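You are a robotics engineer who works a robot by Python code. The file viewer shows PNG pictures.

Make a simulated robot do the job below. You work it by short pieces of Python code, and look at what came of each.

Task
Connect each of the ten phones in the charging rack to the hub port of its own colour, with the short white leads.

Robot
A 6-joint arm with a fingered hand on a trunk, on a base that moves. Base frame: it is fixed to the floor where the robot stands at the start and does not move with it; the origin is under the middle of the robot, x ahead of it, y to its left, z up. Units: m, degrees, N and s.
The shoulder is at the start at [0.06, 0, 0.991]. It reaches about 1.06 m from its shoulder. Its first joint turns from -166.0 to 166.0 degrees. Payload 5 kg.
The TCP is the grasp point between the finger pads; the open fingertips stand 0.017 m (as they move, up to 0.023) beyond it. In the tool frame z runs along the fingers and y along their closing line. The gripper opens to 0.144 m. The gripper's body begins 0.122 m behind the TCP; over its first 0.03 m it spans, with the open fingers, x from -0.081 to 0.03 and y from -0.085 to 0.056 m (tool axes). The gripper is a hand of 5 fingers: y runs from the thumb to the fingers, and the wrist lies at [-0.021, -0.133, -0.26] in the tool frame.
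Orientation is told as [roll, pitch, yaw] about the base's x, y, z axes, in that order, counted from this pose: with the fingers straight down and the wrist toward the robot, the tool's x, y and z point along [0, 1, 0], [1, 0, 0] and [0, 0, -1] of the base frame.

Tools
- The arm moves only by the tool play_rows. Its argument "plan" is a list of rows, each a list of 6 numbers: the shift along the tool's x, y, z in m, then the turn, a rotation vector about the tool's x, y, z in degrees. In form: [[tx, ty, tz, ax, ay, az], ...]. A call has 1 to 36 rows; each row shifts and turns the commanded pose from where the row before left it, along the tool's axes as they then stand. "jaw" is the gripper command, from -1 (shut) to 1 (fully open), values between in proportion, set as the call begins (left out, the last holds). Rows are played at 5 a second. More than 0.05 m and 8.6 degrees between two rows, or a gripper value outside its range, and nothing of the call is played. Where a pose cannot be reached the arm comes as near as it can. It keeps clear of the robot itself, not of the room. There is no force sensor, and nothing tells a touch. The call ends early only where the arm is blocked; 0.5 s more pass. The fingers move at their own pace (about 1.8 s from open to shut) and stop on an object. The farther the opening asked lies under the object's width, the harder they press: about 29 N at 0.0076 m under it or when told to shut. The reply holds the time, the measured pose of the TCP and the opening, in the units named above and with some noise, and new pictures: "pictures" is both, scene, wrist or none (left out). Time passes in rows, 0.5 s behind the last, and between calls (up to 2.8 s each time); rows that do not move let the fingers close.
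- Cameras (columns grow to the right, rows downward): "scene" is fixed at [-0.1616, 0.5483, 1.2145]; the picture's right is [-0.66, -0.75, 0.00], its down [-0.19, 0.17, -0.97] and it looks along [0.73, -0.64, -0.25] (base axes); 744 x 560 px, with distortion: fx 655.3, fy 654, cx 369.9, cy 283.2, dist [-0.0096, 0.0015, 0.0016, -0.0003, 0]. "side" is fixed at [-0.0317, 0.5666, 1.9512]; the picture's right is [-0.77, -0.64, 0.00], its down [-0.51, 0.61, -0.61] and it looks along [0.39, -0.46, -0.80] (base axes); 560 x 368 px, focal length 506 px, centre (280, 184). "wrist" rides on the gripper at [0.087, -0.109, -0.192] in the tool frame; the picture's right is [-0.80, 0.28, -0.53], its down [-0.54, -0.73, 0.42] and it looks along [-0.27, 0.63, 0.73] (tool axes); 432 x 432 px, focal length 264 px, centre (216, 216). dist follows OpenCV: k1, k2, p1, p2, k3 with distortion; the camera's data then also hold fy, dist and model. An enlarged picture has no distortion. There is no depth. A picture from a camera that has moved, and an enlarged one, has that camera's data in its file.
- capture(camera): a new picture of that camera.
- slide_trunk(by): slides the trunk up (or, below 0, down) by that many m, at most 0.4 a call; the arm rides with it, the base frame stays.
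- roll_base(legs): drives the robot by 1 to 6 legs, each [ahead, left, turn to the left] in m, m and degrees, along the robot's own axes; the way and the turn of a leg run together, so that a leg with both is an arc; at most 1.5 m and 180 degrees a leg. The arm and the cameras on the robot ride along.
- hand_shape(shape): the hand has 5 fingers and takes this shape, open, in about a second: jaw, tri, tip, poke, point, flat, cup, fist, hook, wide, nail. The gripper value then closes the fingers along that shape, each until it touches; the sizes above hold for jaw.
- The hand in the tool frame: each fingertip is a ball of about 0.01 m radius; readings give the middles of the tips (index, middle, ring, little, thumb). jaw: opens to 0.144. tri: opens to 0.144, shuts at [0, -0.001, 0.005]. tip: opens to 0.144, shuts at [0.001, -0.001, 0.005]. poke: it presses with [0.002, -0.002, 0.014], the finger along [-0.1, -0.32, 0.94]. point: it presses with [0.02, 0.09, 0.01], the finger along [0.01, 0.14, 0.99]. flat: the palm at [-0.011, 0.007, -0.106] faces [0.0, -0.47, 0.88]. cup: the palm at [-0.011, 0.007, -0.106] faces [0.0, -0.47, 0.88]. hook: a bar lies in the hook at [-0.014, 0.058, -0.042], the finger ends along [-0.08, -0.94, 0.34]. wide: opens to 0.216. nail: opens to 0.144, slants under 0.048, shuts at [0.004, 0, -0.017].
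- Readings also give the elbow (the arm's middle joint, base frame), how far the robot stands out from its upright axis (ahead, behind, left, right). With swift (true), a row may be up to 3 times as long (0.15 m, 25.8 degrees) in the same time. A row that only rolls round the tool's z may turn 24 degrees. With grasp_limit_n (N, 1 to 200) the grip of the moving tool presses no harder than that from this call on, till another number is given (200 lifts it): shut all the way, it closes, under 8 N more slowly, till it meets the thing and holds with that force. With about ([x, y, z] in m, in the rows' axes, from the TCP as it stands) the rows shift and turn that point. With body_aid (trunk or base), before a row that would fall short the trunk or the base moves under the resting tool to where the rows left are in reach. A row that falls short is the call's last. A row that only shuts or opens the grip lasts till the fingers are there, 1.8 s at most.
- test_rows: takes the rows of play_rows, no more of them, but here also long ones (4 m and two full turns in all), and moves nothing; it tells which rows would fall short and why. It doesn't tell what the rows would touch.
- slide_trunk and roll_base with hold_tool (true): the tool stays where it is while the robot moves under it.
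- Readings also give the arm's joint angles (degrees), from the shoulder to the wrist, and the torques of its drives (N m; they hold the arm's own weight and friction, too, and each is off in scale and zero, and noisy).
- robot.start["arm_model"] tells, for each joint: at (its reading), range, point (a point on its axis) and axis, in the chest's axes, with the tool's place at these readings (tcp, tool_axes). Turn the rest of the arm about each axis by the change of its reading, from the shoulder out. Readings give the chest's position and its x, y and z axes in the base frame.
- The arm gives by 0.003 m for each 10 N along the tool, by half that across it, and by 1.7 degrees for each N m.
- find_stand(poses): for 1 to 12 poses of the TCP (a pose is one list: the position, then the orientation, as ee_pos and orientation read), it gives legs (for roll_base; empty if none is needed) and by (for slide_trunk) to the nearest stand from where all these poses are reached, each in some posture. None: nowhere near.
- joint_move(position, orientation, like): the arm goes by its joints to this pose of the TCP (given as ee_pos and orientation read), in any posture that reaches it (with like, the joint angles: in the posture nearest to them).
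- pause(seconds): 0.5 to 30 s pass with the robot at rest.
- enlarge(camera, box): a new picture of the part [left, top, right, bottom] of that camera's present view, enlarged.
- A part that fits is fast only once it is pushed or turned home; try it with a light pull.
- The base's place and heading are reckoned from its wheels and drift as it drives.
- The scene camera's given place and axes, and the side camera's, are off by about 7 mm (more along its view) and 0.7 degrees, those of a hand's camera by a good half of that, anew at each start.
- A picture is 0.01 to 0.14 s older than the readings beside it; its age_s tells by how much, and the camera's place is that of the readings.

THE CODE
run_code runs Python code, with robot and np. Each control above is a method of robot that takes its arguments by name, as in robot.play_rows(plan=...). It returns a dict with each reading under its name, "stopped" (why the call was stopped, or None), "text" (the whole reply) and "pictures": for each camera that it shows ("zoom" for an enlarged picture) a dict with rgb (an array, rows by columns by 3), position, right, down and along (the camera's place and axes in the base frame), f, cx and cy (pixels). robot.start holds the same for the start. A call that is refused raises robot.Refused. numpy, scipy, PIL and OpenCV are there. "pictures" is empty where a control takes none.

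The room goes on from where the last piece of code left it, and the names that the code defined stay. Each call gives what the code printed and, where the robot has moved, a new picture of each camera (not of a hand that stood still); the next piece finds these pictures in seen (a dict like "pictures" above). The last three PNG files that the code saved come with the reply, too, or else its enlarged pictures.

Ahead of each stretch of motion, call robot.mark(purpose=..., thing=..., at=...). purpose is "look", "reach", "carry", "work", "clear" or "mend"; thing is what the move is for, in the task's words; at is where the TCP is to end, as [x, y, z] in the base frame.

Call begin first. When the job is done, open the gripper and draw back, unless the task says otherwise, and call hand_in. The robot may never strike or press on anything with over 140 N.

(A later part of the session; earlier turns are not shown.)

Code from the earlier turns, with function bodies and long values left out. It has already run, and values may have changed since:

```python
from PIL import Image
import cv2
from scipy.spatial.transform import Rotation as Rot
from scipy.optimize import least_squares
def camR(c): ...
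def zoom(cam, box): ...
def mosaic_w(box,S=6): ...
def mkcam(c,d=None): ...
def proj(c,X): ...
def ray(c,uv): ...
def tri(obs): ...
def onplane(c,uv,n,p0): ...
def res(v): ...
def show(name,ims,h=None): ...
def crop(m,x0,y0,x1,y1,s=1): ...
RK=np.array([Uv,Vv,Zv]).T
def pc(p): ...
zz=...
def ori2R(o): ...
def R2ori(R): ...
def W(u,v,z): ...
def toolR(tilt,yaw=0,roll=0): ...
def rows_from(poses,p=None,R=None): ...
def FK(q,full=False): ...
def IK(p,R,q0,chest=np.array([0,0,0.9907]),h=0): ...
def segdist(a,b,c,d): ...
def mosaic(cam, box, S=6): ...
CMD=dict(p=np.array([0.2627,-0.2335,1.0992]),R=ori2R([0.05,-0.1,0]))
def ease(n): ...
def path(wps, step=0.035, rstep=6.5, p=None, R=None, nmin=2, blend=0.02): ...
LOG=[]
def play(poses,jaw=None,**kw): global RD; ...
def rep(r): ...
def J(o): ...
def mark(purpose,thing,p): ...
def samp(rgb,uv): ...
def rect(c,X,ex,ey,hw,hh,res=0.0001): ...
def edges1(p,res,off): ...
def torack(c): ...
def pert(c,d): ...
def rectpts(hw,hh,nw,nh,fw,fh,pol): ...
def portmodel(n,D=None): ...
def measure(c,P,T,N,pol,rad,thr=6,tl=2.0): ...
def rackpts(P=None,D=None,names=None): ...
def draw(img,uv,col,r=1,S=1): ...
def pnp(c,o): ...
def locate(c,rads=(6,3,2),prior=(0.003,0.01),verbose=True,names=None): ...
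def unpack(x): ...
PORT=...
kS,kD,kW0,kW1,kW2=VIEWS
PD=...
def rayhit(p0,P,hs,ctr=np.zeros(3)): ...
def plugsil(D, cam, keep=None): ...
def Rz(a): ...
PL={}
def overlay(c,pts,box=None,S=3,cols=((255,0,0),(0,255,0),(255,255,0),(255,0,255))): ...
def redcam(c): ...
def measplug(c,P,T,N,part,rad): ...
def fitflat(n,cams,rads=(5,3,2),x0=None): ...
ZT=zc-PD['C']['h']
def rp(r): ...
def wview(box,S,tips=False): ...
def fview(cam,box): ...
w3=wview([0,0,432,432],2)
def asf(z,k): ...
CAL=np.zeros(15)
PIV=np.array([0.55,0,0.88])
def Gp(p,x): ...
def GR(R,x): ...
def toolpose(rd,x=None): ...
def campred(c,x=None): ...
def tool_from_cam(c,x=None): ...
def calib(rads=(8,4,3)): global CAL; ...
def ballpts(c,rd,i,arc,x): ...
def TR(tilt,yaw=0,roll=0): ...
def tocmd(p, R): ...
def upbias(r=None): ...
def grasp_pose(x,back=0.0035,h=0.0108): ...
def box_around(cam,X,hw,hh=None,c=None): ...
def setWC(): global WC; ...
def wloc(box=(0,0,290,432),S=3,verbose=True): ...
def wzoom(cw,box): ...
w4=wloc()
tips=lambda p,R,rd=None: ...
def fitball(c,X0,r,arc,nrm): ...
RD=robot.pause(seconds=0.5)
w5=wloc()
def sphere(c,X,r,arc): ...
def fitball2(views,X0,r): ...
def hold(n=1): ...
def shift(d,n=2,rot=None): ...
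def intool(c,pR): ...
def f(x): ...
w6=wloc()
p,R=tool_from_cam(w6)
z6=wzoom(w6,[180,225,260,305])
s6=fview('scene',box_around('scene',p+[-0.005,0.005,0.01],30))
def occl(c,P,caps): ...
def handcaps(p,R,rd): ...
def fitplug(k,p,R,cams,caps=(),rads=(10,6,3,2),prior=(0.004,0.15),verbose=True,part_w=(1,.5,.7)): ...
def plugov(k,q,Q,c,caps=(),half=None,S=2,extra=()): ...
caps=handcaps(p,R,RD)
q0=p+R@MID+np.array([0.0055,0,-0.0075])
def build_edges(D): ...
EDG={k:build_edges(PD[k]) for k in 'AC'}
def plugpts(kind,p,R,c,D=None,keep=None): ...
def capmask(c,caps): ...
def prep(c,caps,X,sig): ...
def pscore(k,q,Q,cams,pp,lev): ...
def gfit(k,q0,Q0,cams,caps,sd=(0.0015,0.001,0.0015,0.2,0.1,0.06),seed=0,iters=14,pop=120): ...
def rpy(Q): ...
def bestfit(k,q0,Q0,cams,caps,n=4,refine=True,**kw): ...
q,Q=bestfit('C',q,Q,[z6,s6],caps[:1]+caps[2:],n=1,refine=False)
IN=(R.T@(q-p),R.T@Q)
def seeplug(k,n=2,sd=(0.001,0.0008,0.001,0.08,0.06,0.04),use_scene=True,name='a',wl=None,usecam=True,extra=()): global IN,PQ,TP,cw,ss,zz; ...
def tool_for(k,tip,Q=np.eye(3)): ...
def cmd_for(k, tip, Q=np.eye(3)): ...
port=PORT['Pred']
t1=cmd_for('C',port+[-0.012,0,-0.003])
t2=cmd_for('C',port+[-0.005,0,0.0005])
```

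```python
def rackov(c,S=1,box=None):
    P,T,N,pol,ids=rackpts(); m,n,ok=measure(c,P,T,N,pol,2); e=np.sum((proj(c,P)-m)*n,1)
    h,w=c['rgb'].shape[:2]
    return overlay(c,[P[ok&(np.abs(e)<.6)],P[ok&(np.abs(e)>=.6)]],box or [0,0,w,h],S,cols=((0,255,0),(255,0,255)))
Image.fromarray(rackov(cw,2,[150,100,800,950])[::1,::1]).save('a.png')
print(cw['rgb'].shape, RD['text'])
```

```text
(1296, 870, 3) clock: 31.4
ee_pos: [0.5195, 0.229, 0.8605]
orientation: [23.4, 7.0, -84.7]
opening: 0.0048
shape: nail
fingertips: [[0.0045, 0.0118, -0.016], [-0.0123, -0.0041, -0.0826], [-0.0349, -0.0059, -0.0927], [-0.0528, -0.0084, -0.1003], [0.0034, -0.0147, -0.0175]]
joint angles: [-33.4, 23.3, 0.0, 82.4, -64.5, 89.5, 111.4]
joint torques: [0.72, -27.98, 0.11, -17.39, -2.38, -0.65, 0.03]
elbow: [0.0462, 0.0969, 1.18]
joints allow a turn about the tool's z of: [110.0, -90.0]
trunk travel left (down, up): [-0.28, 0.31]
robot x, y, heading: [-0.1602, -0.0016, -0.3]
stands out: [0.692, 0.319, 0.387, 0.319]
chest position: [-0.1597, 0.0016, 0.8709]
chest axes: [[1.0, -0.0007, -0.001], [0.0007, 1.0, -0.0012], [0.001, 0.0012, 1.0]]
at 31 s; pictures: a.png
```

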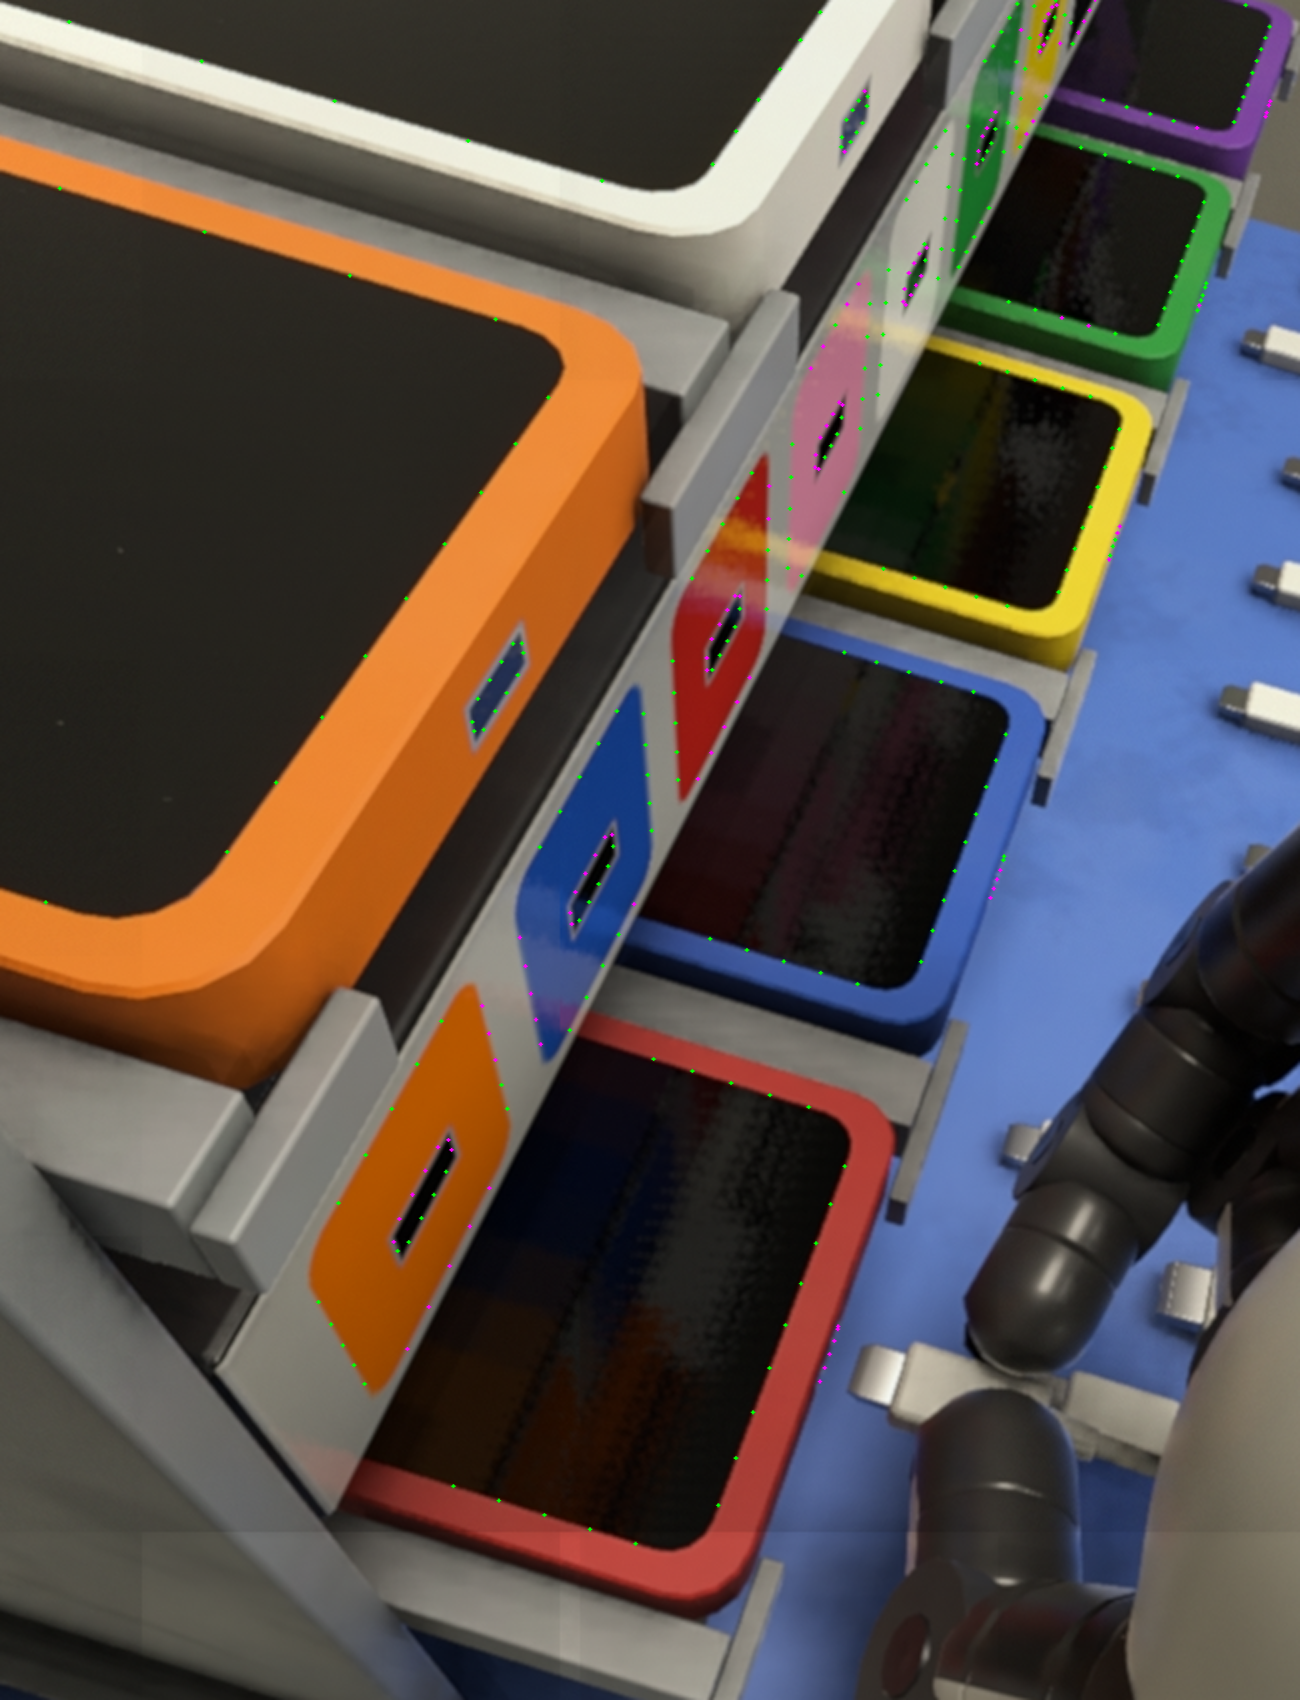

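```python
print(TP[0]*1000)
RD=robot.pause(seconds=1.0); rep(RD)
print([ (c,robot.capture(camera=c)['pictures'][c]['age_s']) for c in ('scene','wrist')])
seeplug('C',n=3,sd=(0.001,0.001,0.0015,0.12,0.06,0.04)); print(TP[0]*1000)
```

```text
[549.3887 153.3937 856.3146]
t 32.4 stop None tcp [546.4 154.1 860.5] err [ 0.7  0.7 -2.6] rot [-0.35  0.22 -0.23] open 0.0048 tips [  4.5  11.8 -16.    3.4 -14.7 -17.5] chz 0.8709
[('scene', 0.101), ('wrist', 0.112)]
locate n 436 inl 349 med 0.3 d [ 0.46 -1.68 -0.1 ] [ 0.1  -0.13 -0.04]
   [551.7  152.63 864.91] [ 3.7  0.9 -0.7] 20.7
   [551.71 152.64 864.94] [ 4.2  0.9 -0.7] 20.6
   [551.69 152.63 864.85] [ 4.4  1.2 -0.8] 20.3
in hand [ 5.53 -0.54 -6.74] tip [568.95 152.43 864.62] tool cam-rd [ 0.92 -1.28 -0.26]
[549.3256 153.2332 856.5158]
at 32 s; pictures: scene, wrist, side, a.png
```

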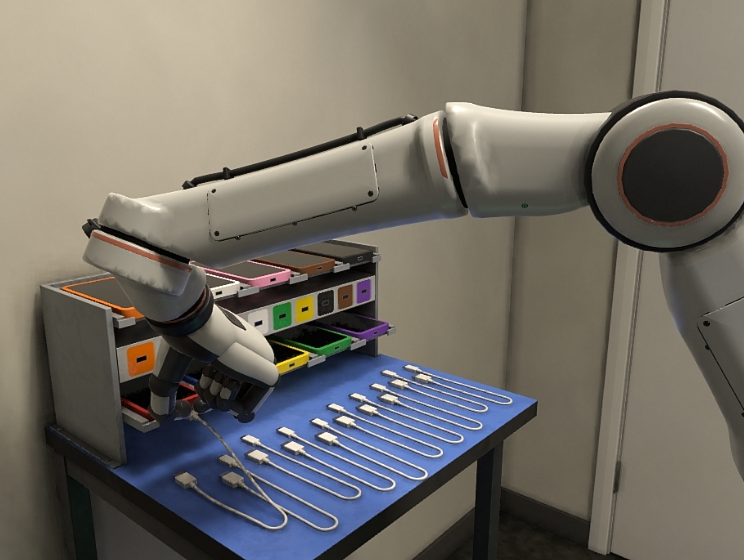

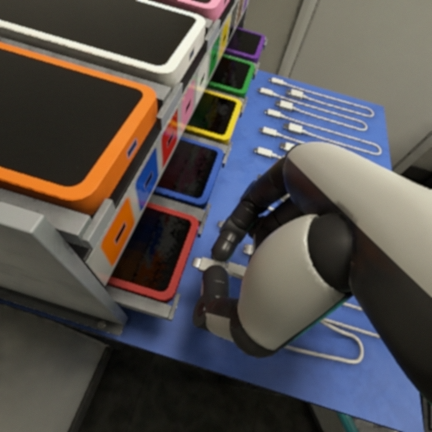

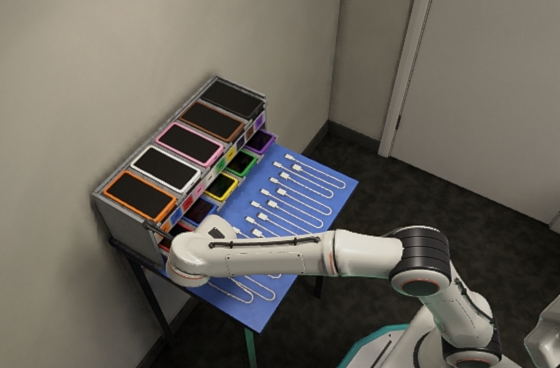

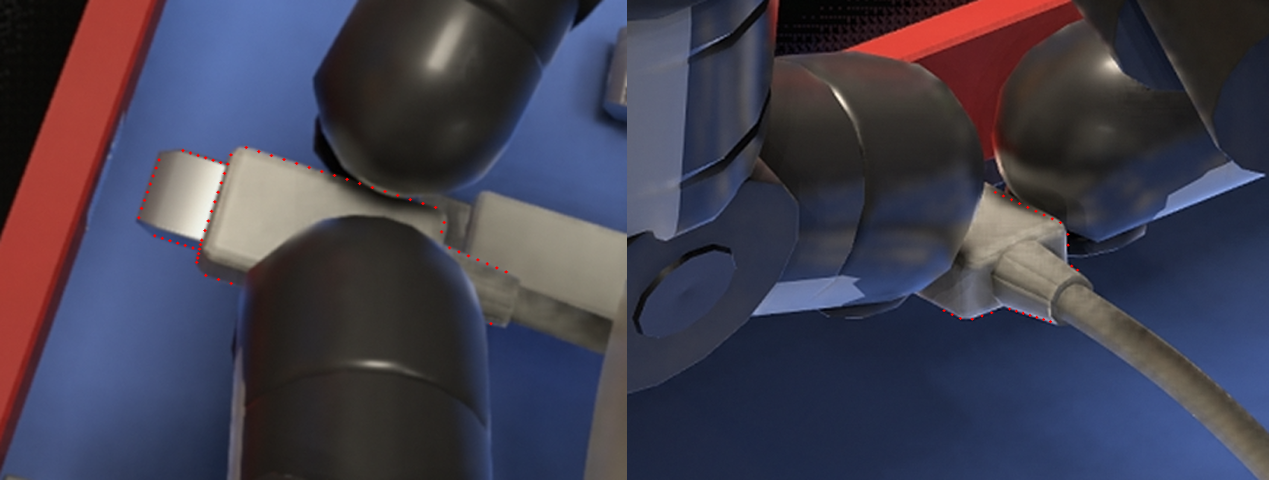

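```python
def locate2(c,rads=(10,5,2.5,1.5),freef=False,verbose=True):
    P,T,N,pol,ids=rackpts(); d=np.zeros(7)
    def cam(d): 
        k=pert(c,d[:6]); k['f']=c['f']*(1+d[6]); return k
    # drop edges seen at a grazing angle, where rims merge
    view=c['p']-P; dist=np.linalg.norm(view,axis=1); view/=dist[:,None]
    face=np.abs(np.sum(np.cross(T,N)*view,1)); px=c['f']/dist*0.001*face
    isport=(pol==1)&(np.abs(np.cross(T,N)[:,0])>.9)
    use=(face>0.12)&~(isport&(px<1.0))
    for rad in rads:
        m,n,ok=measure(cam(d),P,T,N,pol,rad); ok&=use
        if rad>4: ok&=~isport
        f=lambda d:np.r_[np.sum((proj(cam(d),P[ok])-m[ok])*n[ok],1),d[:3]/0.003*.2,d[3:6]/0.01*.2,d[6]/(0.02 if freef else 1e-6)*.2]
        s=least_squares(f,d,loss='cauchy',f_scale=max(rad/4,.35),x_scale=[1e-3]*3+[3e-3]*3+[1e-3 if freef else 1e-6]); d=s.x
    e=s.fun[:-7]; C=np.linalg.inv(s.jac.T@s.jac)*.3**2
    if verbose: print('loc n',ok.sum(),'inl',(np.abs(e)<.7).sum(),'med',round(np.median(np.abs(e)),2),'d',np.round(d[:3]*1000,2),np.round(np.degrees(d[3:6]),2),'df',round(d[6],4),'sd',np.round(np.sqrt(np.diag(C))[:3]*1000,2))
    return cam(d)
for c in (kW1,kW2,w3,w4,w5,w6,cw):
    locate2(campred(c)); locate2(campred(c),freef=True)
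```

```text
loc n 489 inl 431 med 0.29 d [-0.88  0.13  0.16] [ 0.02 -0.02 -0.04] df -0.0 sd [0.35 0.33 0.35]
loc n 489 inl 430 med 0.28 d [-0.32 -0.27 -1.19] [ 0.01 -0.05 -0.07] df -0.0038 sd [0.37 0.33 0.56]
loc n 476 inl 436 med 0.17 d [-0.02 -0.19 -0.42] [ 0.    0.01 -0.  ] df -0.0 sd [0.05 0.03 0.03]
loc n 476 inl 437 med 0.17 d [-0.01 -0.22 -0.43] [ 0.01  0.01 -0.  ] df -0.0002 sd [0.06 0.1  0.04]
loc n 414 inl 400 med 0.24 d [-0.08 -0.05  0.19] [-0.    0.06  0.01] df -0.0 sd [0.11 0.05 0.08]
loc n 414 inl 400 med 0.24 d [ 0.21 -0.83 -0.03] [0.09 0.12 0.01] df -0.0041 sd [0.15 0.27 0.11]
loc n 369 inl 327 med 0.22 d [-0.18  0.28 -0.1 ] [-0.08 -0.04 -0.02] df 0.0 sd [0.04 0.04 0.03]
loc n 369 inl 332 med 0.21 d [-0.27  0.54 -0.04] [-0.12 -0.06 -0.02] df 0.0017 sd [0.05 0.13 0.05]
loc n 370 inl 345 med 0.22 d [ 0.16  0.22 -0.25] [-0.11  0.03 -0.01] df 0.0 sd [0.04 0.03 0.03]
loc n 370 inl 345 med 0.21 d [ 0.09  0.44 -0.18] [-0.15  0.02 -0.  ] df 0.0015 sd [0.05 0.12 0.04]
loc n 258 inl 234 med 0.22 d [-0.54 -0.5   0.77] [ 0.07 -0.07  0.04] df 0.0 sd [0.05 0.04 0.03]
loc n 255 inl 240 med 0.2 d [-0.66  0.21  1.  ] [-0.06 -0.12  0.06] df 0.0052 sd [0.04 0.12 0.04]
loc n 326 inl 300 med 0.23 d [ 0.45 -1.69 -0.1 ] [ 0.1  -0.13 -0.05] df 0.0 sd [0.04 0.04 0.04]
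loc n 325 inl 303 med 0.23 d [ 0.39 -1.46  0.05] [ 0.07 -0.15 -0.04] df 0.0015 sd [0.05 0.16 0.11]
at 32 s; pictures: none, as the robot has not moved
```

```python
pa,Ra=tool_from_cam(w6); pb,Rb=TP
X=np.array([0.0055,-0.001,-0.006]); ex=np.array([0,1.,0]); t_=np.radians(23); ey=np.array([-np.sin(t_),0,np.cos(t_)]); fw=np.array([np.cos(t_),0,np.sin(t_)])
o=[]
for c,pp_,RR in ((s6,pa,Ra),(ss,pb,Rb)):
    im=rect(c,pp_+RR@(X-fw*0.0108),RR@ex,RR@ey,0.03,0.018,0.00007).clip(0,255).astype(np.uint8).copy()
    im[::72,:,:]=(255,255,0); im[:,::72,:]=(255,255,0); o.append(im)
Image.fromarray(np.hstack(o)).save('a.png')
za=rect(z6,pa+Ra@X,Ra@fw,Ra@ex,0.022,0.014,0.00006); zb=rect(zz,pb+Rb@X,Rb@fw,Rb@ex,0.022,0.014,0.00006)
Image.fromarray(np.hstack([za,zb,np.abs(za-zb)*2]).clip(0,255).astype(np.uint8)[::1,::1][:,:2000]).save('b.png')
```

```text
at 32 s; pictures: a.png, b.png
```

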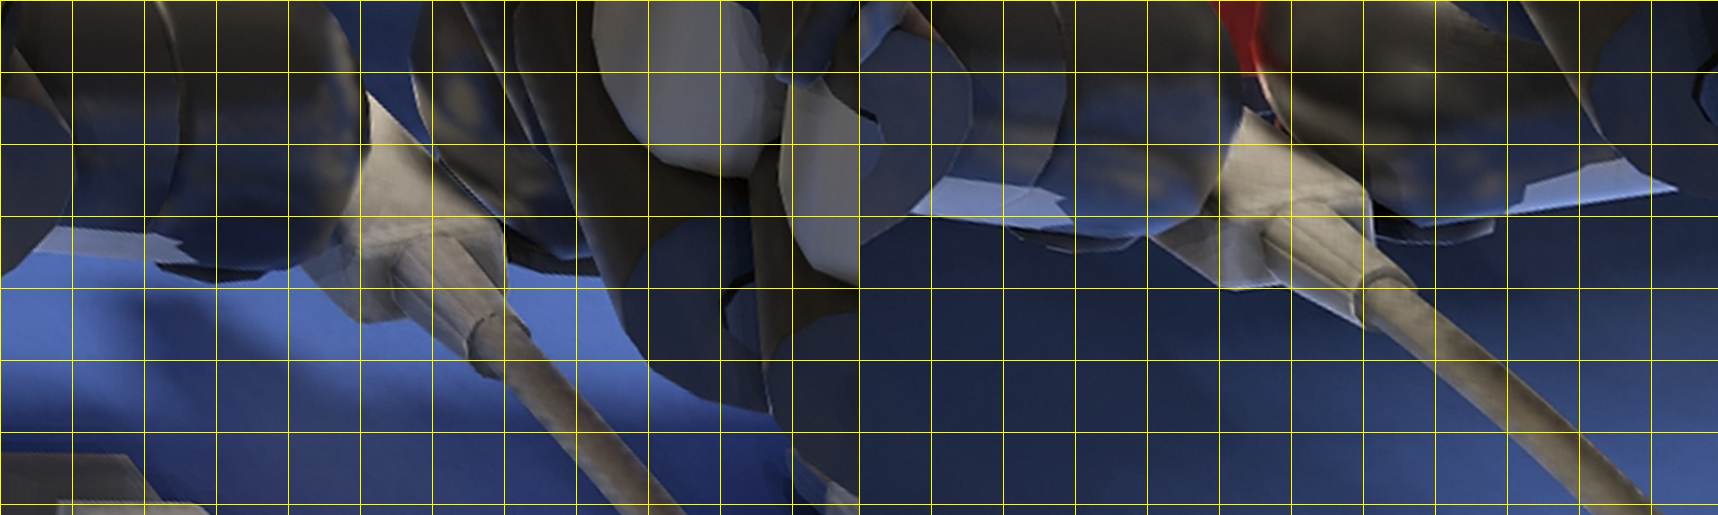

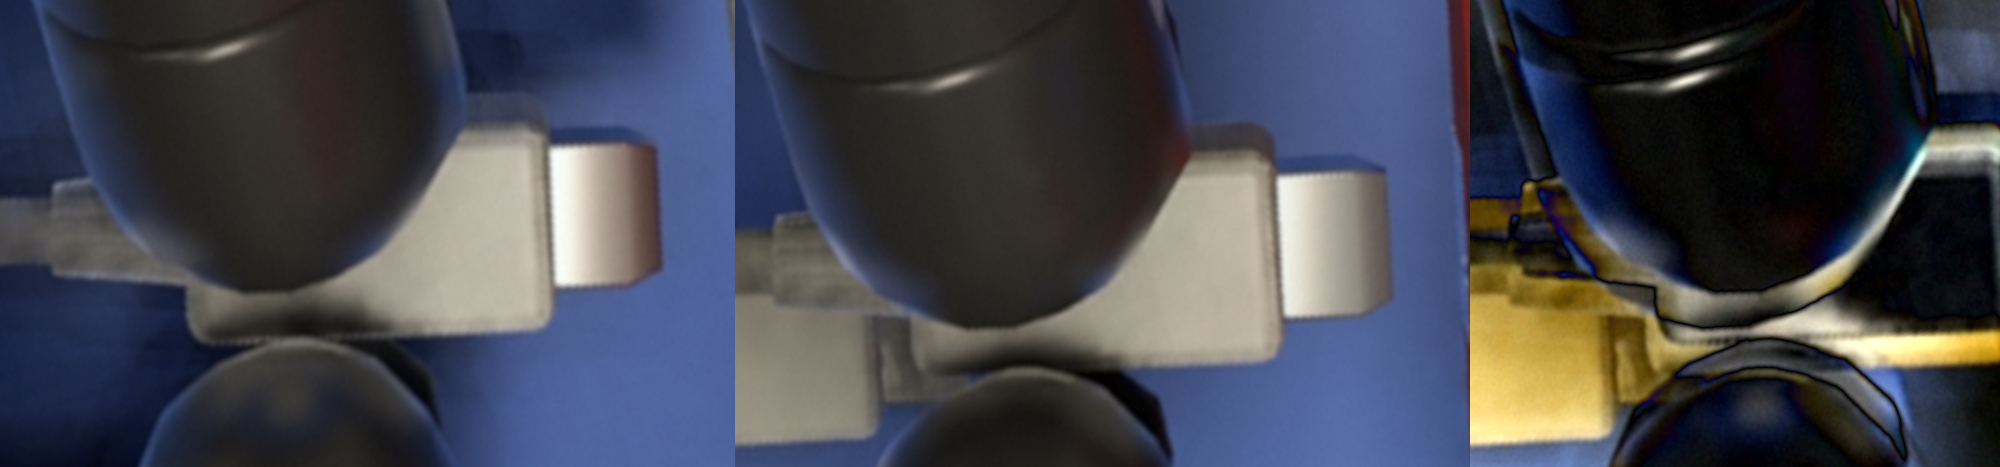

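```python
VW=[kW2,w3,w4,w5,w6,cw]
rel=[]
for c in VW:
    p,R=rp(c['rd']); rel.append(np.r_[R.T@(c['p0']-p),Rot.from_matrix(R.T@c['R0'].T).as_rotvec()])
rel=np.array(rel); print(rel[:,:3]*1000,np.degrees(rel[:,3:]-rel[:,3:].mean(0)))
def cmd_at(clock):
    return [l[0] for l in LOG if l[1]['clock']<=clock+.01][-1]
def tool_from_cam(c,x=None):
    R=c['R'].T@WC['R']; return c['p']-R@WC['p'],R
Rm=Rot.from_rotvec(rel[:,3:]).mean().as_matrix()
WC=dict(p=np.array([0.087,-0.109,-0.192])*0+rel[:,:3].mean(0)+Rm@CAL[6:9],R=(Rm@Rot.from_rotvec(CAL[9:12]).as_matrix()).T)
for c in VW:
    p,R=tool_from_cam(c); cm=cmd_at(c['rd']['clock']); pc_,Rc=Gp(cm['p']@RK,CAL),GR(RK.T@cm['R'],CAL)
    print(c['rd']['clock'],'loc-cmd',(p-pc_)*1000,np.degrees(Rot.from_matrix(R@Rc.T).as_rotvec()),'loc-rd',(p-toolpose(c['rd'])[0])*1000)
```

```text
[[  86.0923 -108.7604 -191.4856]
 [  86.0846 -108.7777 -191.6128]
 [  88.5187 -107.0623 -192.1277]
 [  88.643  -107.4408 -191.8381]
 [  86.9236 -108.6764 -189.9708]
 [  87.0693 -108.5496 -192.9375]] [[ 0.1189  0.0693 -0.003 ]
 [ 0.1676  0.0144 -0.0558]
 [ 0.0678 -0.2043 -0.0479]
 [-0.0795  0.0563  0.0809]
 [-0.1305 -0.0028  0.0492]
 [-0.1444  0.0671 -0.0234]]
9.7 loc-cmd [ 0.5062 -0.3104 -1.0751] [-0.3424  0.1174 -0.0212] loc-rd [-0.6818  0.6427 -0.2707]
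10.6 loc-cmd [ 0.4479 -0.1294 -0.5292] [-0.3587  0.1673 -0.0178] loc-rd [-0.8393  0.8375  0.3758]
12.9 loc-cmd [ 0.6865 -0.4451 -0.8335] [-0.0838 -0.0575 -0.138 ] loc-rd [ 0.8818 -0.4918  1.7332]
13.5 loc-cmd [ 0.7254 -0.6283 -0.7283] [-0.1002 -0.0146 -0.0935] loc-rd [ 0.8208 -0.6614  1.6378]
29.0 loc-cmd [ 0.6165 -0.572  -0.4344] [-0.0607  0.0348 -0.0835] loc-rd [-0.1177  0.6812 -0.2532]
32.4 loc-cmd [ 0.5819 -0.2716 -0.7648] [-0.3108  0.1832 -0.3293] loc-rd [-0.1227 -0.9302  1.8507]
at 32 s; pictures: none, as the robot has not moved
```

```python
TB=dict(p=np.array([0.6,-0.4,-0.7])*1e-3,r=np.radians([-0.1,0.03,-0.1]))
def cmdpose():
    return Gp(CMD['p']@RK,CAL)+TB['p'], Rot.from_rotvec(TB['r']).as_matrix()@GR(RK.T@CMD['R'],CAL)
def toolpose(rd=None,x=None): return cmdpose()
def tocmd(p,R):
    Gi=Rot.from_rotvec(-CAL[3:6]).as_matrix()
    return RK@(PIV+Gi@(p-TB['p']-CAL[:3]-PIV)/(1+CAL[14])), RK@Gi@Rot.from_rotvec(-TB['r']).as_matrix()@R
def wloc(box=(0,0,290,432),S=3,verbose=True):
    c=wview(box,S); l=locate2(campred(c),verbose=verbose); c.update(p=l['p'],R=l['R']); return c
def rep(r):
    print('t',r['clock'],'stop',r['stopped'],'cmd',np.round(cmdpose()[0]*1000,1),'open',r['opening'],'tips',np.array(r['fingertips'])[[0,4]].ravel()*1000,'tq',r['joint torques'],'chz',r['chest position'][2])
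TP=tool_from_cam(cw); q,Q=PQ; Q=Rot.from_euler('xyz',[1,0.9,-0.7],degrees=True).as_matrix(); IN=(TP[1].T@(q-TP[0]),TP[1].T@Q); print(IN[0]*1000,(TP[0]-cmdpose()[0])*1000)
t1=cmd_for('C',port+[-0.002,0,0]); t2=cmd_for('C',port+[0.003,0,0])
mark('work','narrow plug into the red phone',t2[0])
r=play(path([t1],nmin=2)+path([t2],p=t1[0],R=t1[1],nmin=4),pictures='none')
seeplug('C',n=2)
```

```text
[ 5.6776  0.0229 -4.4468] [-0.0181  0.1284 -0.0648]
t 34.0 stop None cmd [555.9 153.3 859.5] open 0.0044 tips [  4.7  12.2 -14.5   4.4 -15.1 -17.1] tq [2.54, -27.31, 0.47, -18.09, -2.87, -0.88, 0.01] chz 0.8709
loc n 324 inl 293 med 0.25 d [-0.32 -0.36  0.72] [-0.01 -0.01  0.06] df 0.0 sd [0.04 0.05 0.05]
   [556.83 153.12 866.37] [ 4.5 -4.2 -0.2] 27.6
   [556.77 153.04 866.23] [ 5.5 -3.6 -0.5] 26.7
in hand [ 4.4  -0.14 -5.12] tip [574.04 153.07 867.63] tool cam-rd [-0.95  0.45  0.38]
at 34 s; pictures: scene, wrist, side, a.png
```

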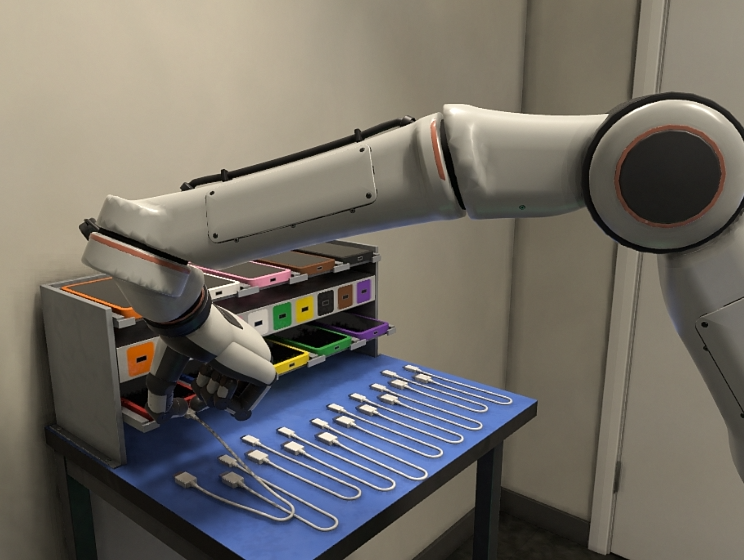

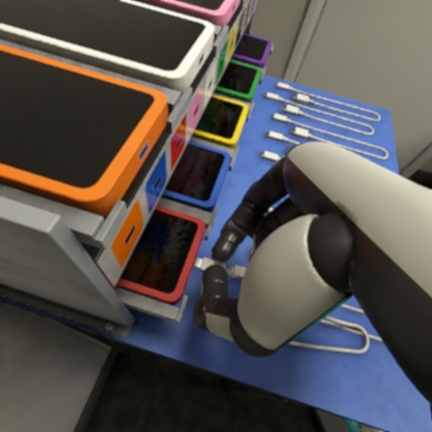

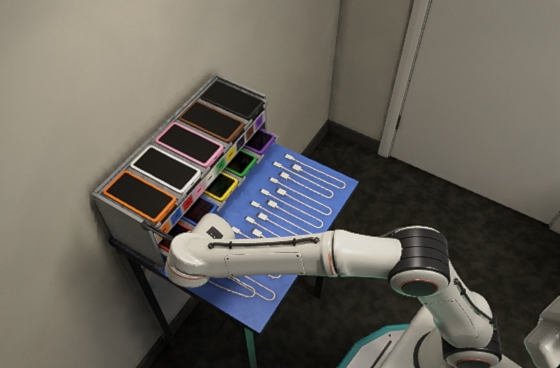

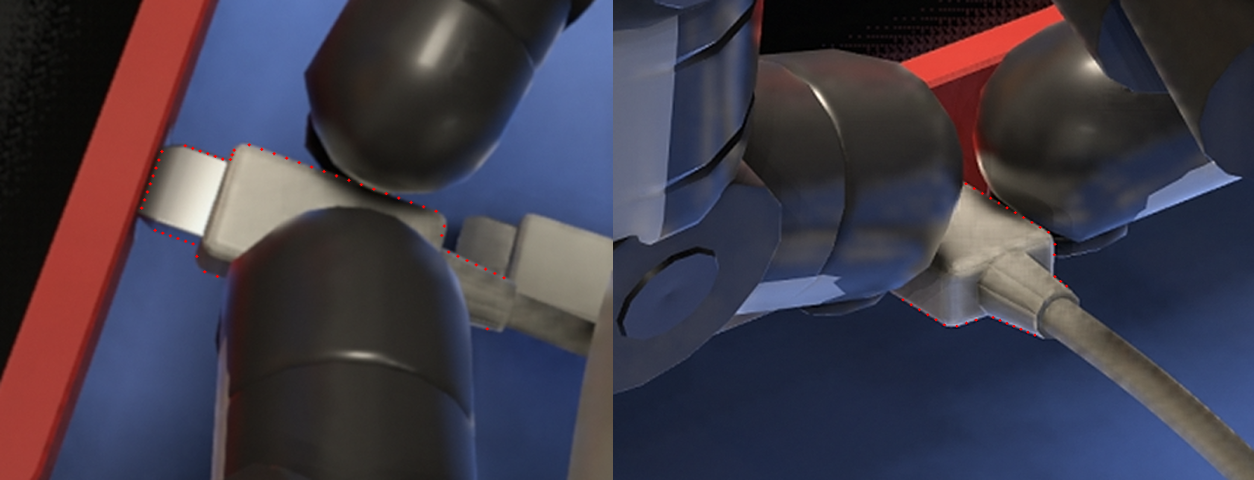

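```python
def phone_now(n,cams,rads=(4,2)):
    m=portmodel(n); sel=np.abs(m[0][:,0])>1e-6; m=[a[sel] for a in m]; x=np.zeros(3)
    pts=lambda x:PORT[n]+np.r_[x[:2],0]+m[0]@Rz(x[2]).T
    for rad in rads:
        ms=[measure(c,pts(x),m[1],m[2],m[3],rad) for c in cams]
        s=least_squares(lambda x:np.concatenate([np.sum((proj(c,pts(x))-a)*b,1)[ok] for c,(a,b,ok) in zip(cams,ms)]),x,loss='cauchy',f_scale=.5,x_scale=[1e-3,1e-3,.03]); x=s.x
    return x
print(phone_now('Pred',[cw])*[1000,1000,57.3],phone_now('Pblue',[cw])*[1000,1000,57.3])
zt=wzoom(cw,box_around('wrist',port+[-0.008,0,0],20)); st=fview('scene',box_around('scene',port+[-0.012,0,0],22))
pr=port+np.array([[0,a*.0047,b*.00175] for a,b in [(1,1),(1,-1),(-1,-1),(-1,1),(0,1),(0,-1)]])
show('a',[overlay(zt,[pr],[0,0,432,432],2),overlay(st,[pr],[0,0,744,564],1),zoom('side',box_around('side',port,30))],520)
```

```text
[ 0.4372 -0.0246  0.0437] [-0.083   0.0706 -0.0056]
at 34 s; pictures: a.png
```

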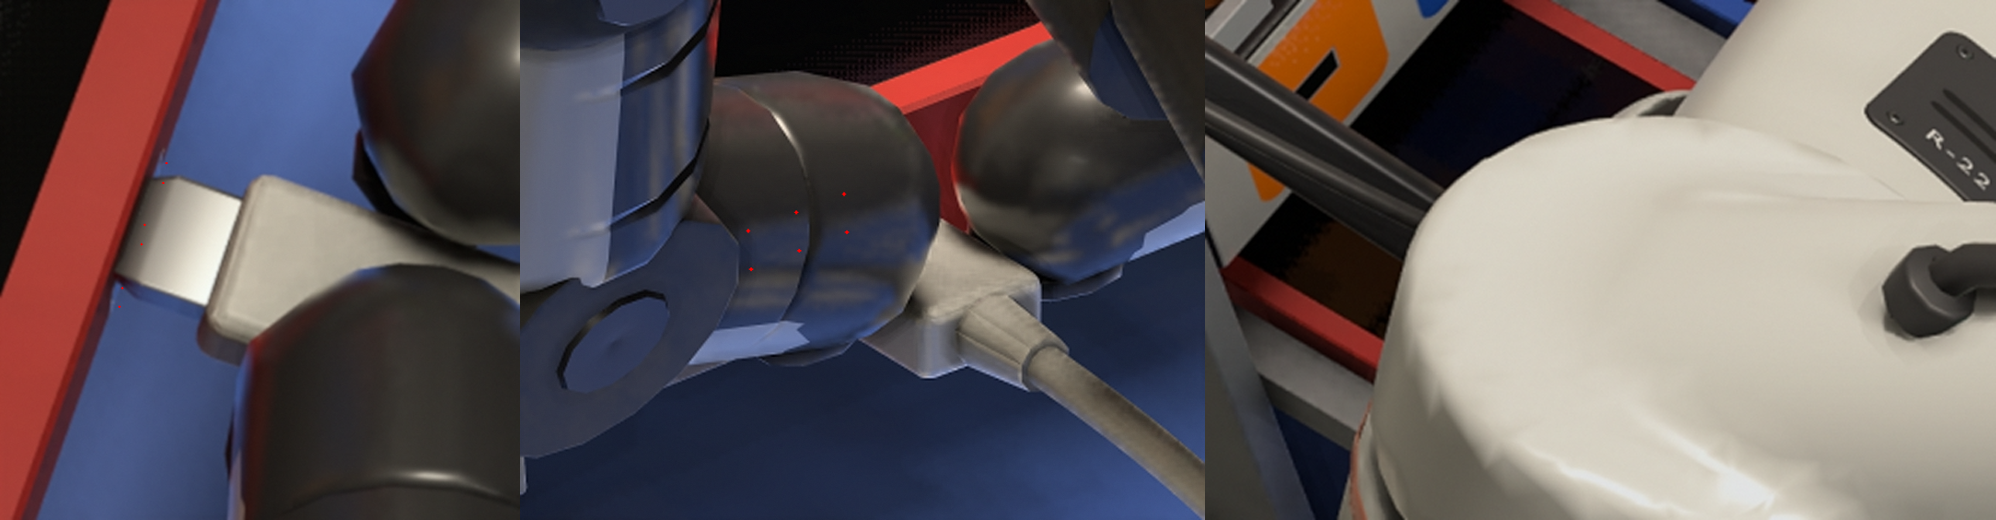

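```python
PORT['Pred']=PORT['Pred']+[0.0005,0,0]; port=PORT['Pred']
zz_b,ss_b,TP_b=zz,ss,TP
mark('mend','narrow plug at the red phone',CMD['p']+RK@np.array([-0.005,0,0]))
r=play(shift([-0.005,0,0],3),jaw=-1,grasp_limit_n=25,pictures='none')
seeplug('C',n=2,name='b')
def wire(k,q,Q):
    D=PD[k]; o=[]; r=D['r']*.3; l,w,h=D['l']-r,D['w']-r,D['h']-r
    for t in np.linspace(-1,1,25):
        for a in (-1,1):
            for b in (-1,1): o+=[[t*l,a*w,b*h]]
    for t in np.linspace(-1,1,13):
        for a in (-1,1):
            for b in (-1,1): o+=[[a*l,t*w,b*h]]
    for t in np.linspace(-1,1,8):
        for a in (-1,1):
            for b in (-1,1): o+=[[a*l,b*w,t*h]]
    for t in np.linspace(0,6.28,20): o+=[[-D['l']-D['cl'],D['c2']*np.cos(t),D['c2']*np.sin(t)]]
    return np.array(o)@Q.T+q
q,Q=PQ; s9=fview('scene',box_around('scene',q+[-0.008,0,0],18))
def enh(c): 
    a=c['rgb'].astype(np.float32); return dict(c,rgb=(255*(a/a.max())**0.7).astype(np.uint8))
show('a',[enh(s9)['rgb'],overlay(enh(s9),[plugpts('C',q,Q,s9)[0],wire('C',q,Q)],[0,0,744,564],1)],564)
```

```text
t 35.4 stop None cmd [550.9 153.3 859.5] open 0.0031 tips [  4.7  12.2 -14.5   4.9 -14.9 -17.5] tq [1.23, -27.44, -0.05, -18.2, -2.49, -0.5, -0.07] chz 0.8709
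loc n 335 inl 321 med 0.21 d [-0.54 -0.52  0.93] [ 0.05 -0.01  0.06] df 0.0 sd [0.04 0.04 0.04]
   [553.59 152.39 866.52] [ 5.4 -5.7 -4.8] 20.6
   [553.58 152.42 866.61] [ 5.1 -6.4 -4.6] 20.3
in hand [ 5.45  0.43 -4.88] tip [570.7  150.96 868.22] tool cam-rd [-0.22  0.37  0.37]
at 35 s; pictures: scene, wrist, side, b.png, a.png
```

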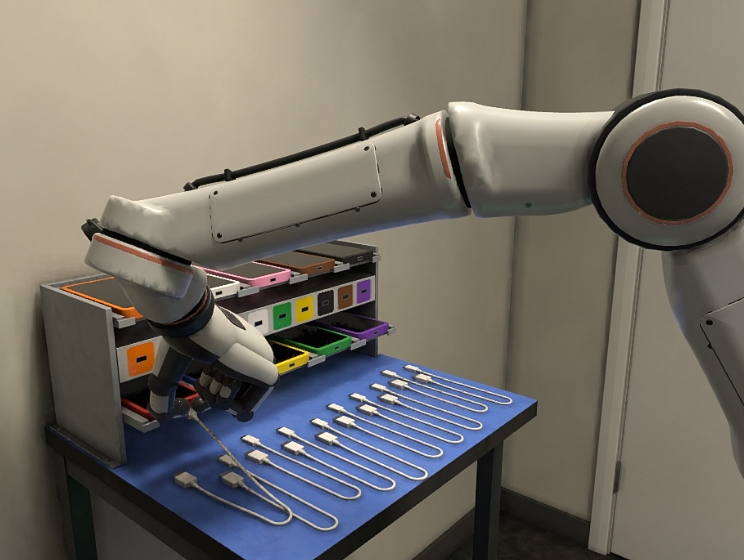

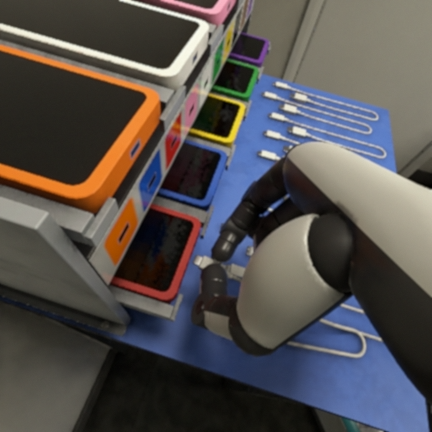

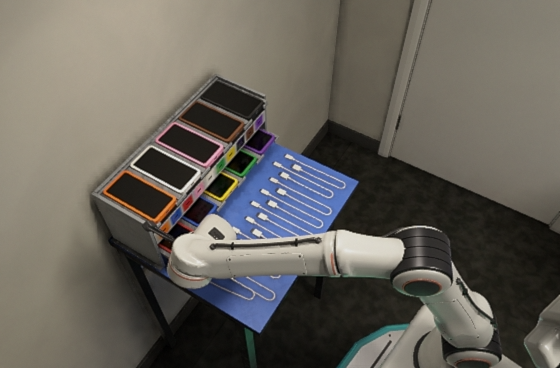

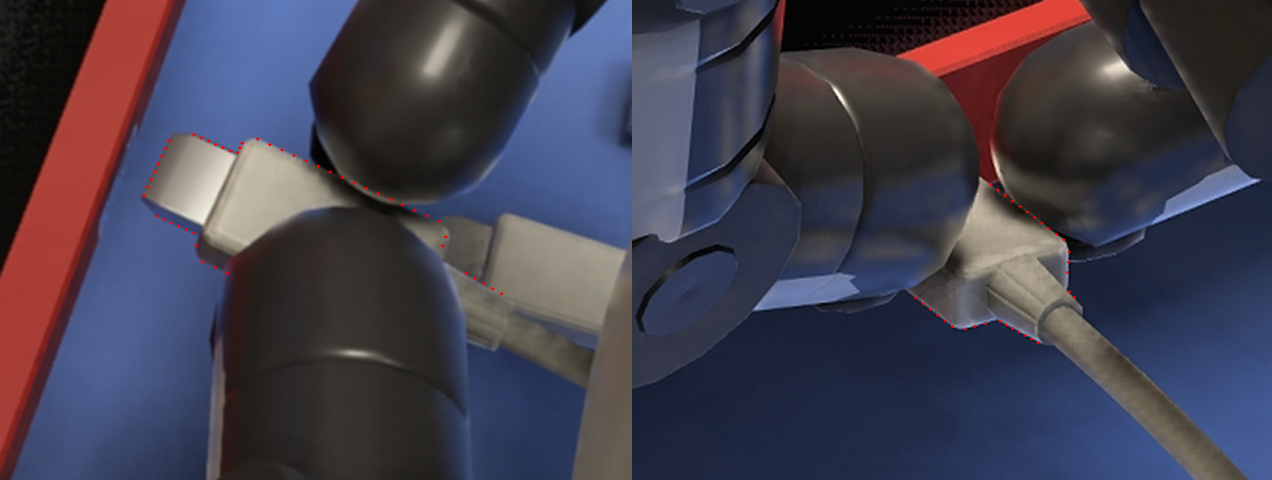

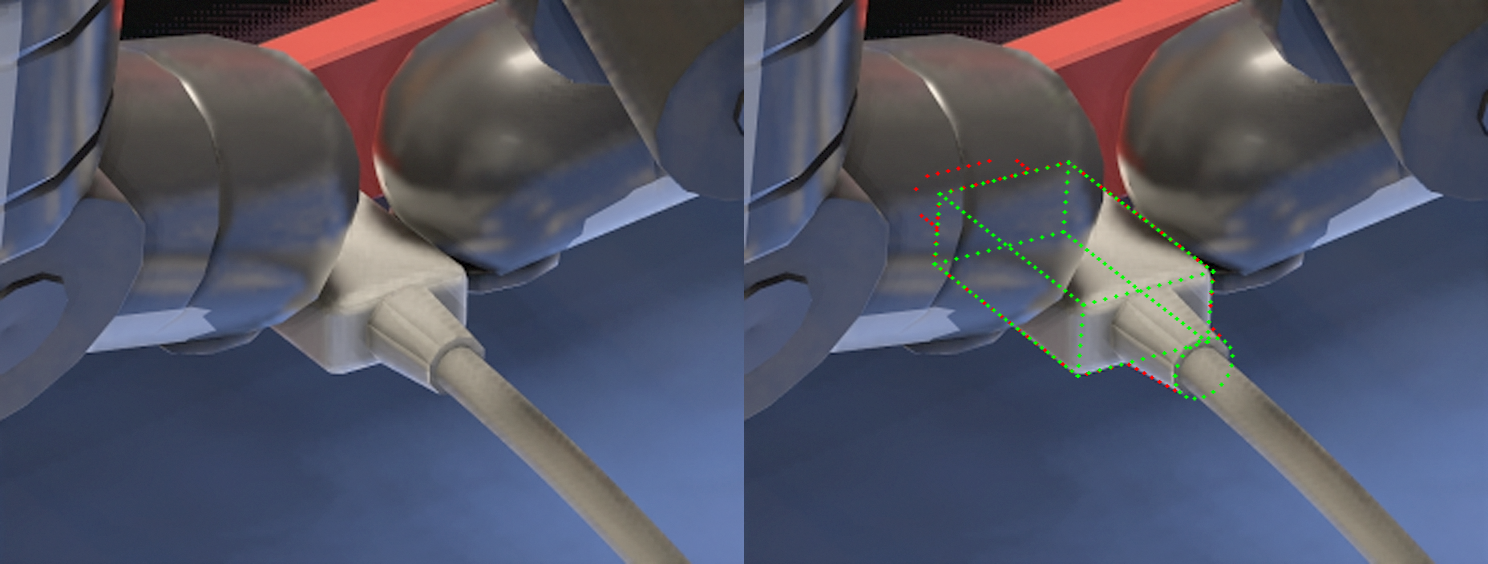

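```python
def logcam(c):
    if c.get('log') is None or c['log'].shape!=c['rgb'].shape: c['log']=60*np.log(c['rgb'].astype(np.float32)+25)
    return dict(c,rgb=c['log'])
def rescam(c,X,ppm=6.0,half=0.03):
    # crop round X, resampled to ppm px per mm, log intensities
    uv=proj(c,X); s=ppm*1000*((X-c['p'])@c['R'][2])/c['f']; n=int(2*half*1000*ppm)
    M=np.array([[s,0,n/2-s*uv[0]],[0,s,n/2-s*uv[1]]]); im=c['rgb']
    if s<.8: im=cv2.GaussianBlur(im,(0,0),0.35/s)
    rgb=cv2.warpAffine(im,M,(n,n),flags=cv2.INTER_CUBIC,borderMode=cv2.BORDER_REPLICATE)
    k=dict(R=c['R'],p=c['p'],f=c['f']*s,cx=s*(c['cx']-.5)+M[0,2]+.5,cy=s*(c['cy']-.5)+M[1,2]+.5,raw=rgb)
    k['rgb']=60*np.log(rgb.astype(np.float32)+25); return k
def measchroma(c,P,T,N,rad):
    return measure(c,P,T,N,np.zeros(len(P)),rad,thr=2.0,tl=2.0)
KK=['l','w','h','r','ml','mw','mh','c1','c2','ch']
PL0={n:v.copy() for n,v in PL.items()}; PL0['C0']=np.array([0.5626,0.153734,np.radians(-7.0)])
use={'A':{'A0':[kS,kD,kW2][:2],'A1':[kS,kD],'A2':[kS,kD],'A4':[kS,kD],'A6':[kS,kD,kW0],'A8':[kS,kD,kW0,kW2]},'C':{'C0':[kS,kD,kW2],'C1':[kS,kD],'C2':[kS,kD],'C4':[kS,kD],'C6':[kS,kD,kW0,kW2],'C8':[kS,kD,kW0,kW2]}}
for k in 'AC':
    ns=list(use[k]); zc=ZT+PD[k]['h']; ps=[PL0[n] for n in ns]
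    cams=[(i,rescam(c,np.r_[ps[i][:2],zc],5.0),1.0 if c is not kD else .5) for i,n in enumerate(ns) for c in use[k][n]]
    for rad in (2,1.5):
        ms=[]
        for i,c,w in cams:
            P,T,N,part,keep=plugpts(k,np.r_[ps[i][:2],zc],Rz(ps[i][2]),c); m,nn,ok=measchroma(c,P,T,N,rad)
            ok&=~((N[:,2]<-0.2)&(part!=0)); ms.append((i,c,keep,m,nn,ok,w*np.where(N[:,2]<-0.2,.4,1)))
        D0=dict(PD[k])
        def un(x): return dict(D0,**{a:D0[a]+x[1+j] for j,a in enumerate(KK)}),[ps[i]+x[11+3*i:14+3*i]*[1,1,50] for i,n in enumerate(ns)]
        def f(x):
            PD[k],pp_=un(x); EDG[k]=build_edges(PD[k])
            return np.concatenate([(np.sum((proj(c,plugpts(k,np.r_[pp_[i][:2],zc+x[0]],Rz(pp_[i][2]),c,keep=keep)[0])-m)*nn,1)*w)[ok] for i,c,keep,m,nn,ok,w in ms]+[x[:11]*1500])
        s=least_squares(f,np.zeros(11+3*len(ns)),loss='cauchy',f_scale=.4,x_scale=1e-3,max_nfev=12)
        PD[k],ps=un(s.x); zc+=s.x[0]; EDG[k]=build_edges(PD[k])
    print(k,'zc',zc,'table',zc-PD[k]['h'],{a:float(round(v*1000,2)) for a,v in PD[k].items()},np.median(np.abs(s.fun)))
za=fview('scene',box_around('scene',np.r_[PL['C3'][:2],0.8],16)); zb=fview('scene',box_around('scene',np.r_[PL['A3'][:2],0.8],18))
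show('a',[overlay(z,[plugpts(n[0],np.r_[PL[n][:2],ZT+PD[n[0]]['h']],Rz(PL[n][2]),z)[0]],[0,0,744,564],1) for z,n in ((za,'C3'),(zb,'A3'))],564)
```

```text
A zc 0.8009562584323001 table 0.7968371704606576 {'l': 11.09, 'w': 8.09, 'h': 4.12, 'r': 1.74, 'ml': 8.72, 'mw': 5.99, 'mh': 2.22, 'c1': 3.21, 'c2': 2.43, 'cl': 8.0, 'ch': 1.04} 0.16387736147585039
C zc 0.8002031133099362 table 0.7968098774032549 {'l': 10.99, 'w': 5.99, 'h': 3.39, 'r': 1.52, 'ml': 6.26, 'mw': 4.13, 'mh': 1.29, 'c1': 3.19, 'c2': 2.41, 'cl': 8.0, 'ch': 0.5} 0.1751120896302651
at 35 s; pictures: a.png
```

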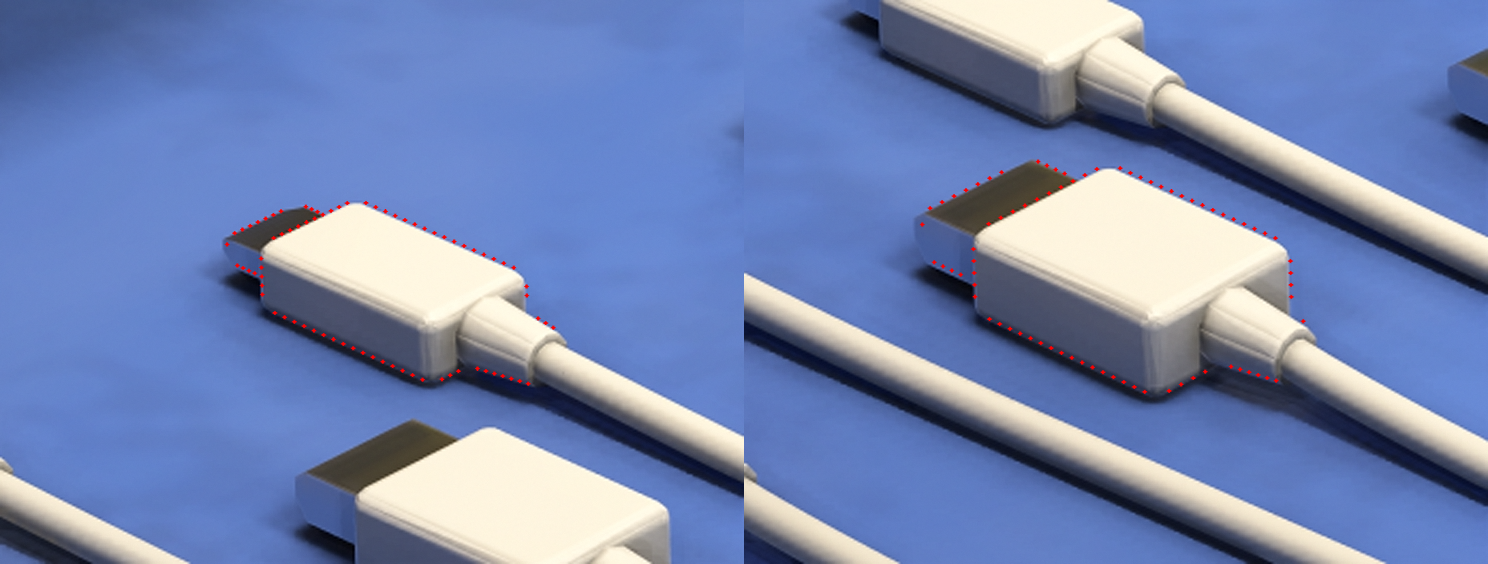

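```python
PD['A'].update(l=.01103,w=.00804,h=.00405,r=.0016); PD['C'].update(l=.0110,w=.0060,h=.00335,r=.00145,ml=.0064)
EDG={k:build_edges(PD[k]) for k in 'AC'}; ZT=0.79685
def refine(k,q,Q,cams,caps,rads=(2.5,1.5,1.5),prior=(0.001,0.08),verbose=True):
    cs=[rescam(c,q,6.0) for c in cams]
    x=np.zeros(6); un=lambda x:(q+x[:3],Rot.from_rotvec(x[3:]).as_matrix()@Q)
    for rad in rads:
        ms=[]
        for c in cs:
            P,T,N,part,keep=plugpts(k,*un(x),c); m,nn,ok=measchroma(c,P,T,N,rad); ok&=~occl(c,P,caps)
            ms.append((c,keep,m,nn,ok,np.array([1,.6,.8])[part]))
        f=lambda x:np.concatenate([(np.sum((proj(c,plugpts(k,*un(x),c,keep=keep)[0])-m)*nn,1)*w)[ok] for c,keep,m,nn,ok,w in ms]+[x[:3]/prior[0]*.3,x[3:]/prior[1]*.3])
        s=least_squares(f,x,loss='cauchy',f_scale=.5,x_scale=[1e-3]*3+[.05]*3); x=s.x
    q,Q=un(x); C=np.linalg.inv(s.jac.T@s.jac)*.4**2
    if verbose: print('  ref',np.round(q*1000,2),rpy(Q),'n',[int(m[4].sum()) for m in ms],'med',round(np.median(np.abs(s.fun[:-6])),2),'sd',np.round(np.sqrt(np.diag(C))*np.r_[[1000]*3,[57.3]*3],2))
    return q,Q
def capsfor(p,R,rd):
    c=handcaps(p,R,rd); return [(c[0][0],c[0][1],0.0125),c[2]]
for nm,(a,b,tp_,rd_) in dict(lift=(z6,s6,tool_from_cam(w6),w6['rd']),pushed=(zz_b,ss_b,TP_b,zz_b['rd']),now=(zz,ss,TP,RD)).items():
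    caps=capsfor(*tp_,rd_); q=tp_[0]+tp_[1]@np.array([0.0052,0,-0.0047]); print(nm)
    q,Q=bestfit('C',q,np.eye(3),[a,b],caps,n=2,refine=False,sd=(0.001,0.001,0.001,0.1,0.08,0.06)); q,Q=refine('C',q,Q,[a,b],caps)
    print('  tip',(q+Q[:,0]*0.0174)*1000,'in hand',tp_[1].T@(q-tp_[0])*1000,rpy(TR(22)@tp_[1].T@Q))
z9=wzoom(cw,box_around('wrist',q+[0.0,0,0],22))
show('a',[overlay(enh(s9),[plugpts('C',q,Q,s9)[0]],[0,0,744,564],1),overlay(z9,[plugpts('C',q,Q,z9)[0]],[0,0,432,432],2)],640)
```

```text
lift
   [548.35 153.26 815.92] [-6.1  1.5 -2.6] 22.4
   [548.32 153.29 815.95] [-5.7  1.7 -2.8] 22.3
  ref [548.36 153.28 815.99] [-4.3  0.9 -2.4] n [60, 30] med 0.2 sd [0.03 0.04 0.07 0.62 0.5  0.3 ]
  tip [565.7416 152.5553 815.6976] in hand [ 5.3939 -0.3383 -5.5318] [-4.4  0.9  2.8]
pushed
   [556.76 153.03 866.11] [ 3.2 -2.4 -0.9] 29.6
   [556.76 153.02 866.07] [ 2.6 -2.4 -0.9] 29.2
  ref [556.78 153.24 866.54] [ 3.4 -4.6  0.1] n [48, 31] med 0.15 sd [0.04 0.04 0.06 0.41 0.37 0.22]
  tip [574.1226 153.2723 867.9462] in hand [ 4.406  -0.2858 -5.2838] [-3.  -2.2  2.3]
now
   [553.4  152.48 866.47] [ 5.4 -3.8 -6. ] 21.0
   [553.44 152.48 866.49] [ 4.6 -4.3 -5.5] 19.9
  ref [553.44 152.53 866.64] [ 4.9 -5.2 -5.1] n [43, 31] med 0.17 sd [0.05 0.04 0.08 0.49 0.51 0.27]
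  tip [570.6984 150.9774 868.2212] in hand [ 5.3566  0.2819 -5.0366] [-1.8 -3.3 -2.8]
at 35 s; pictures: a.png
```

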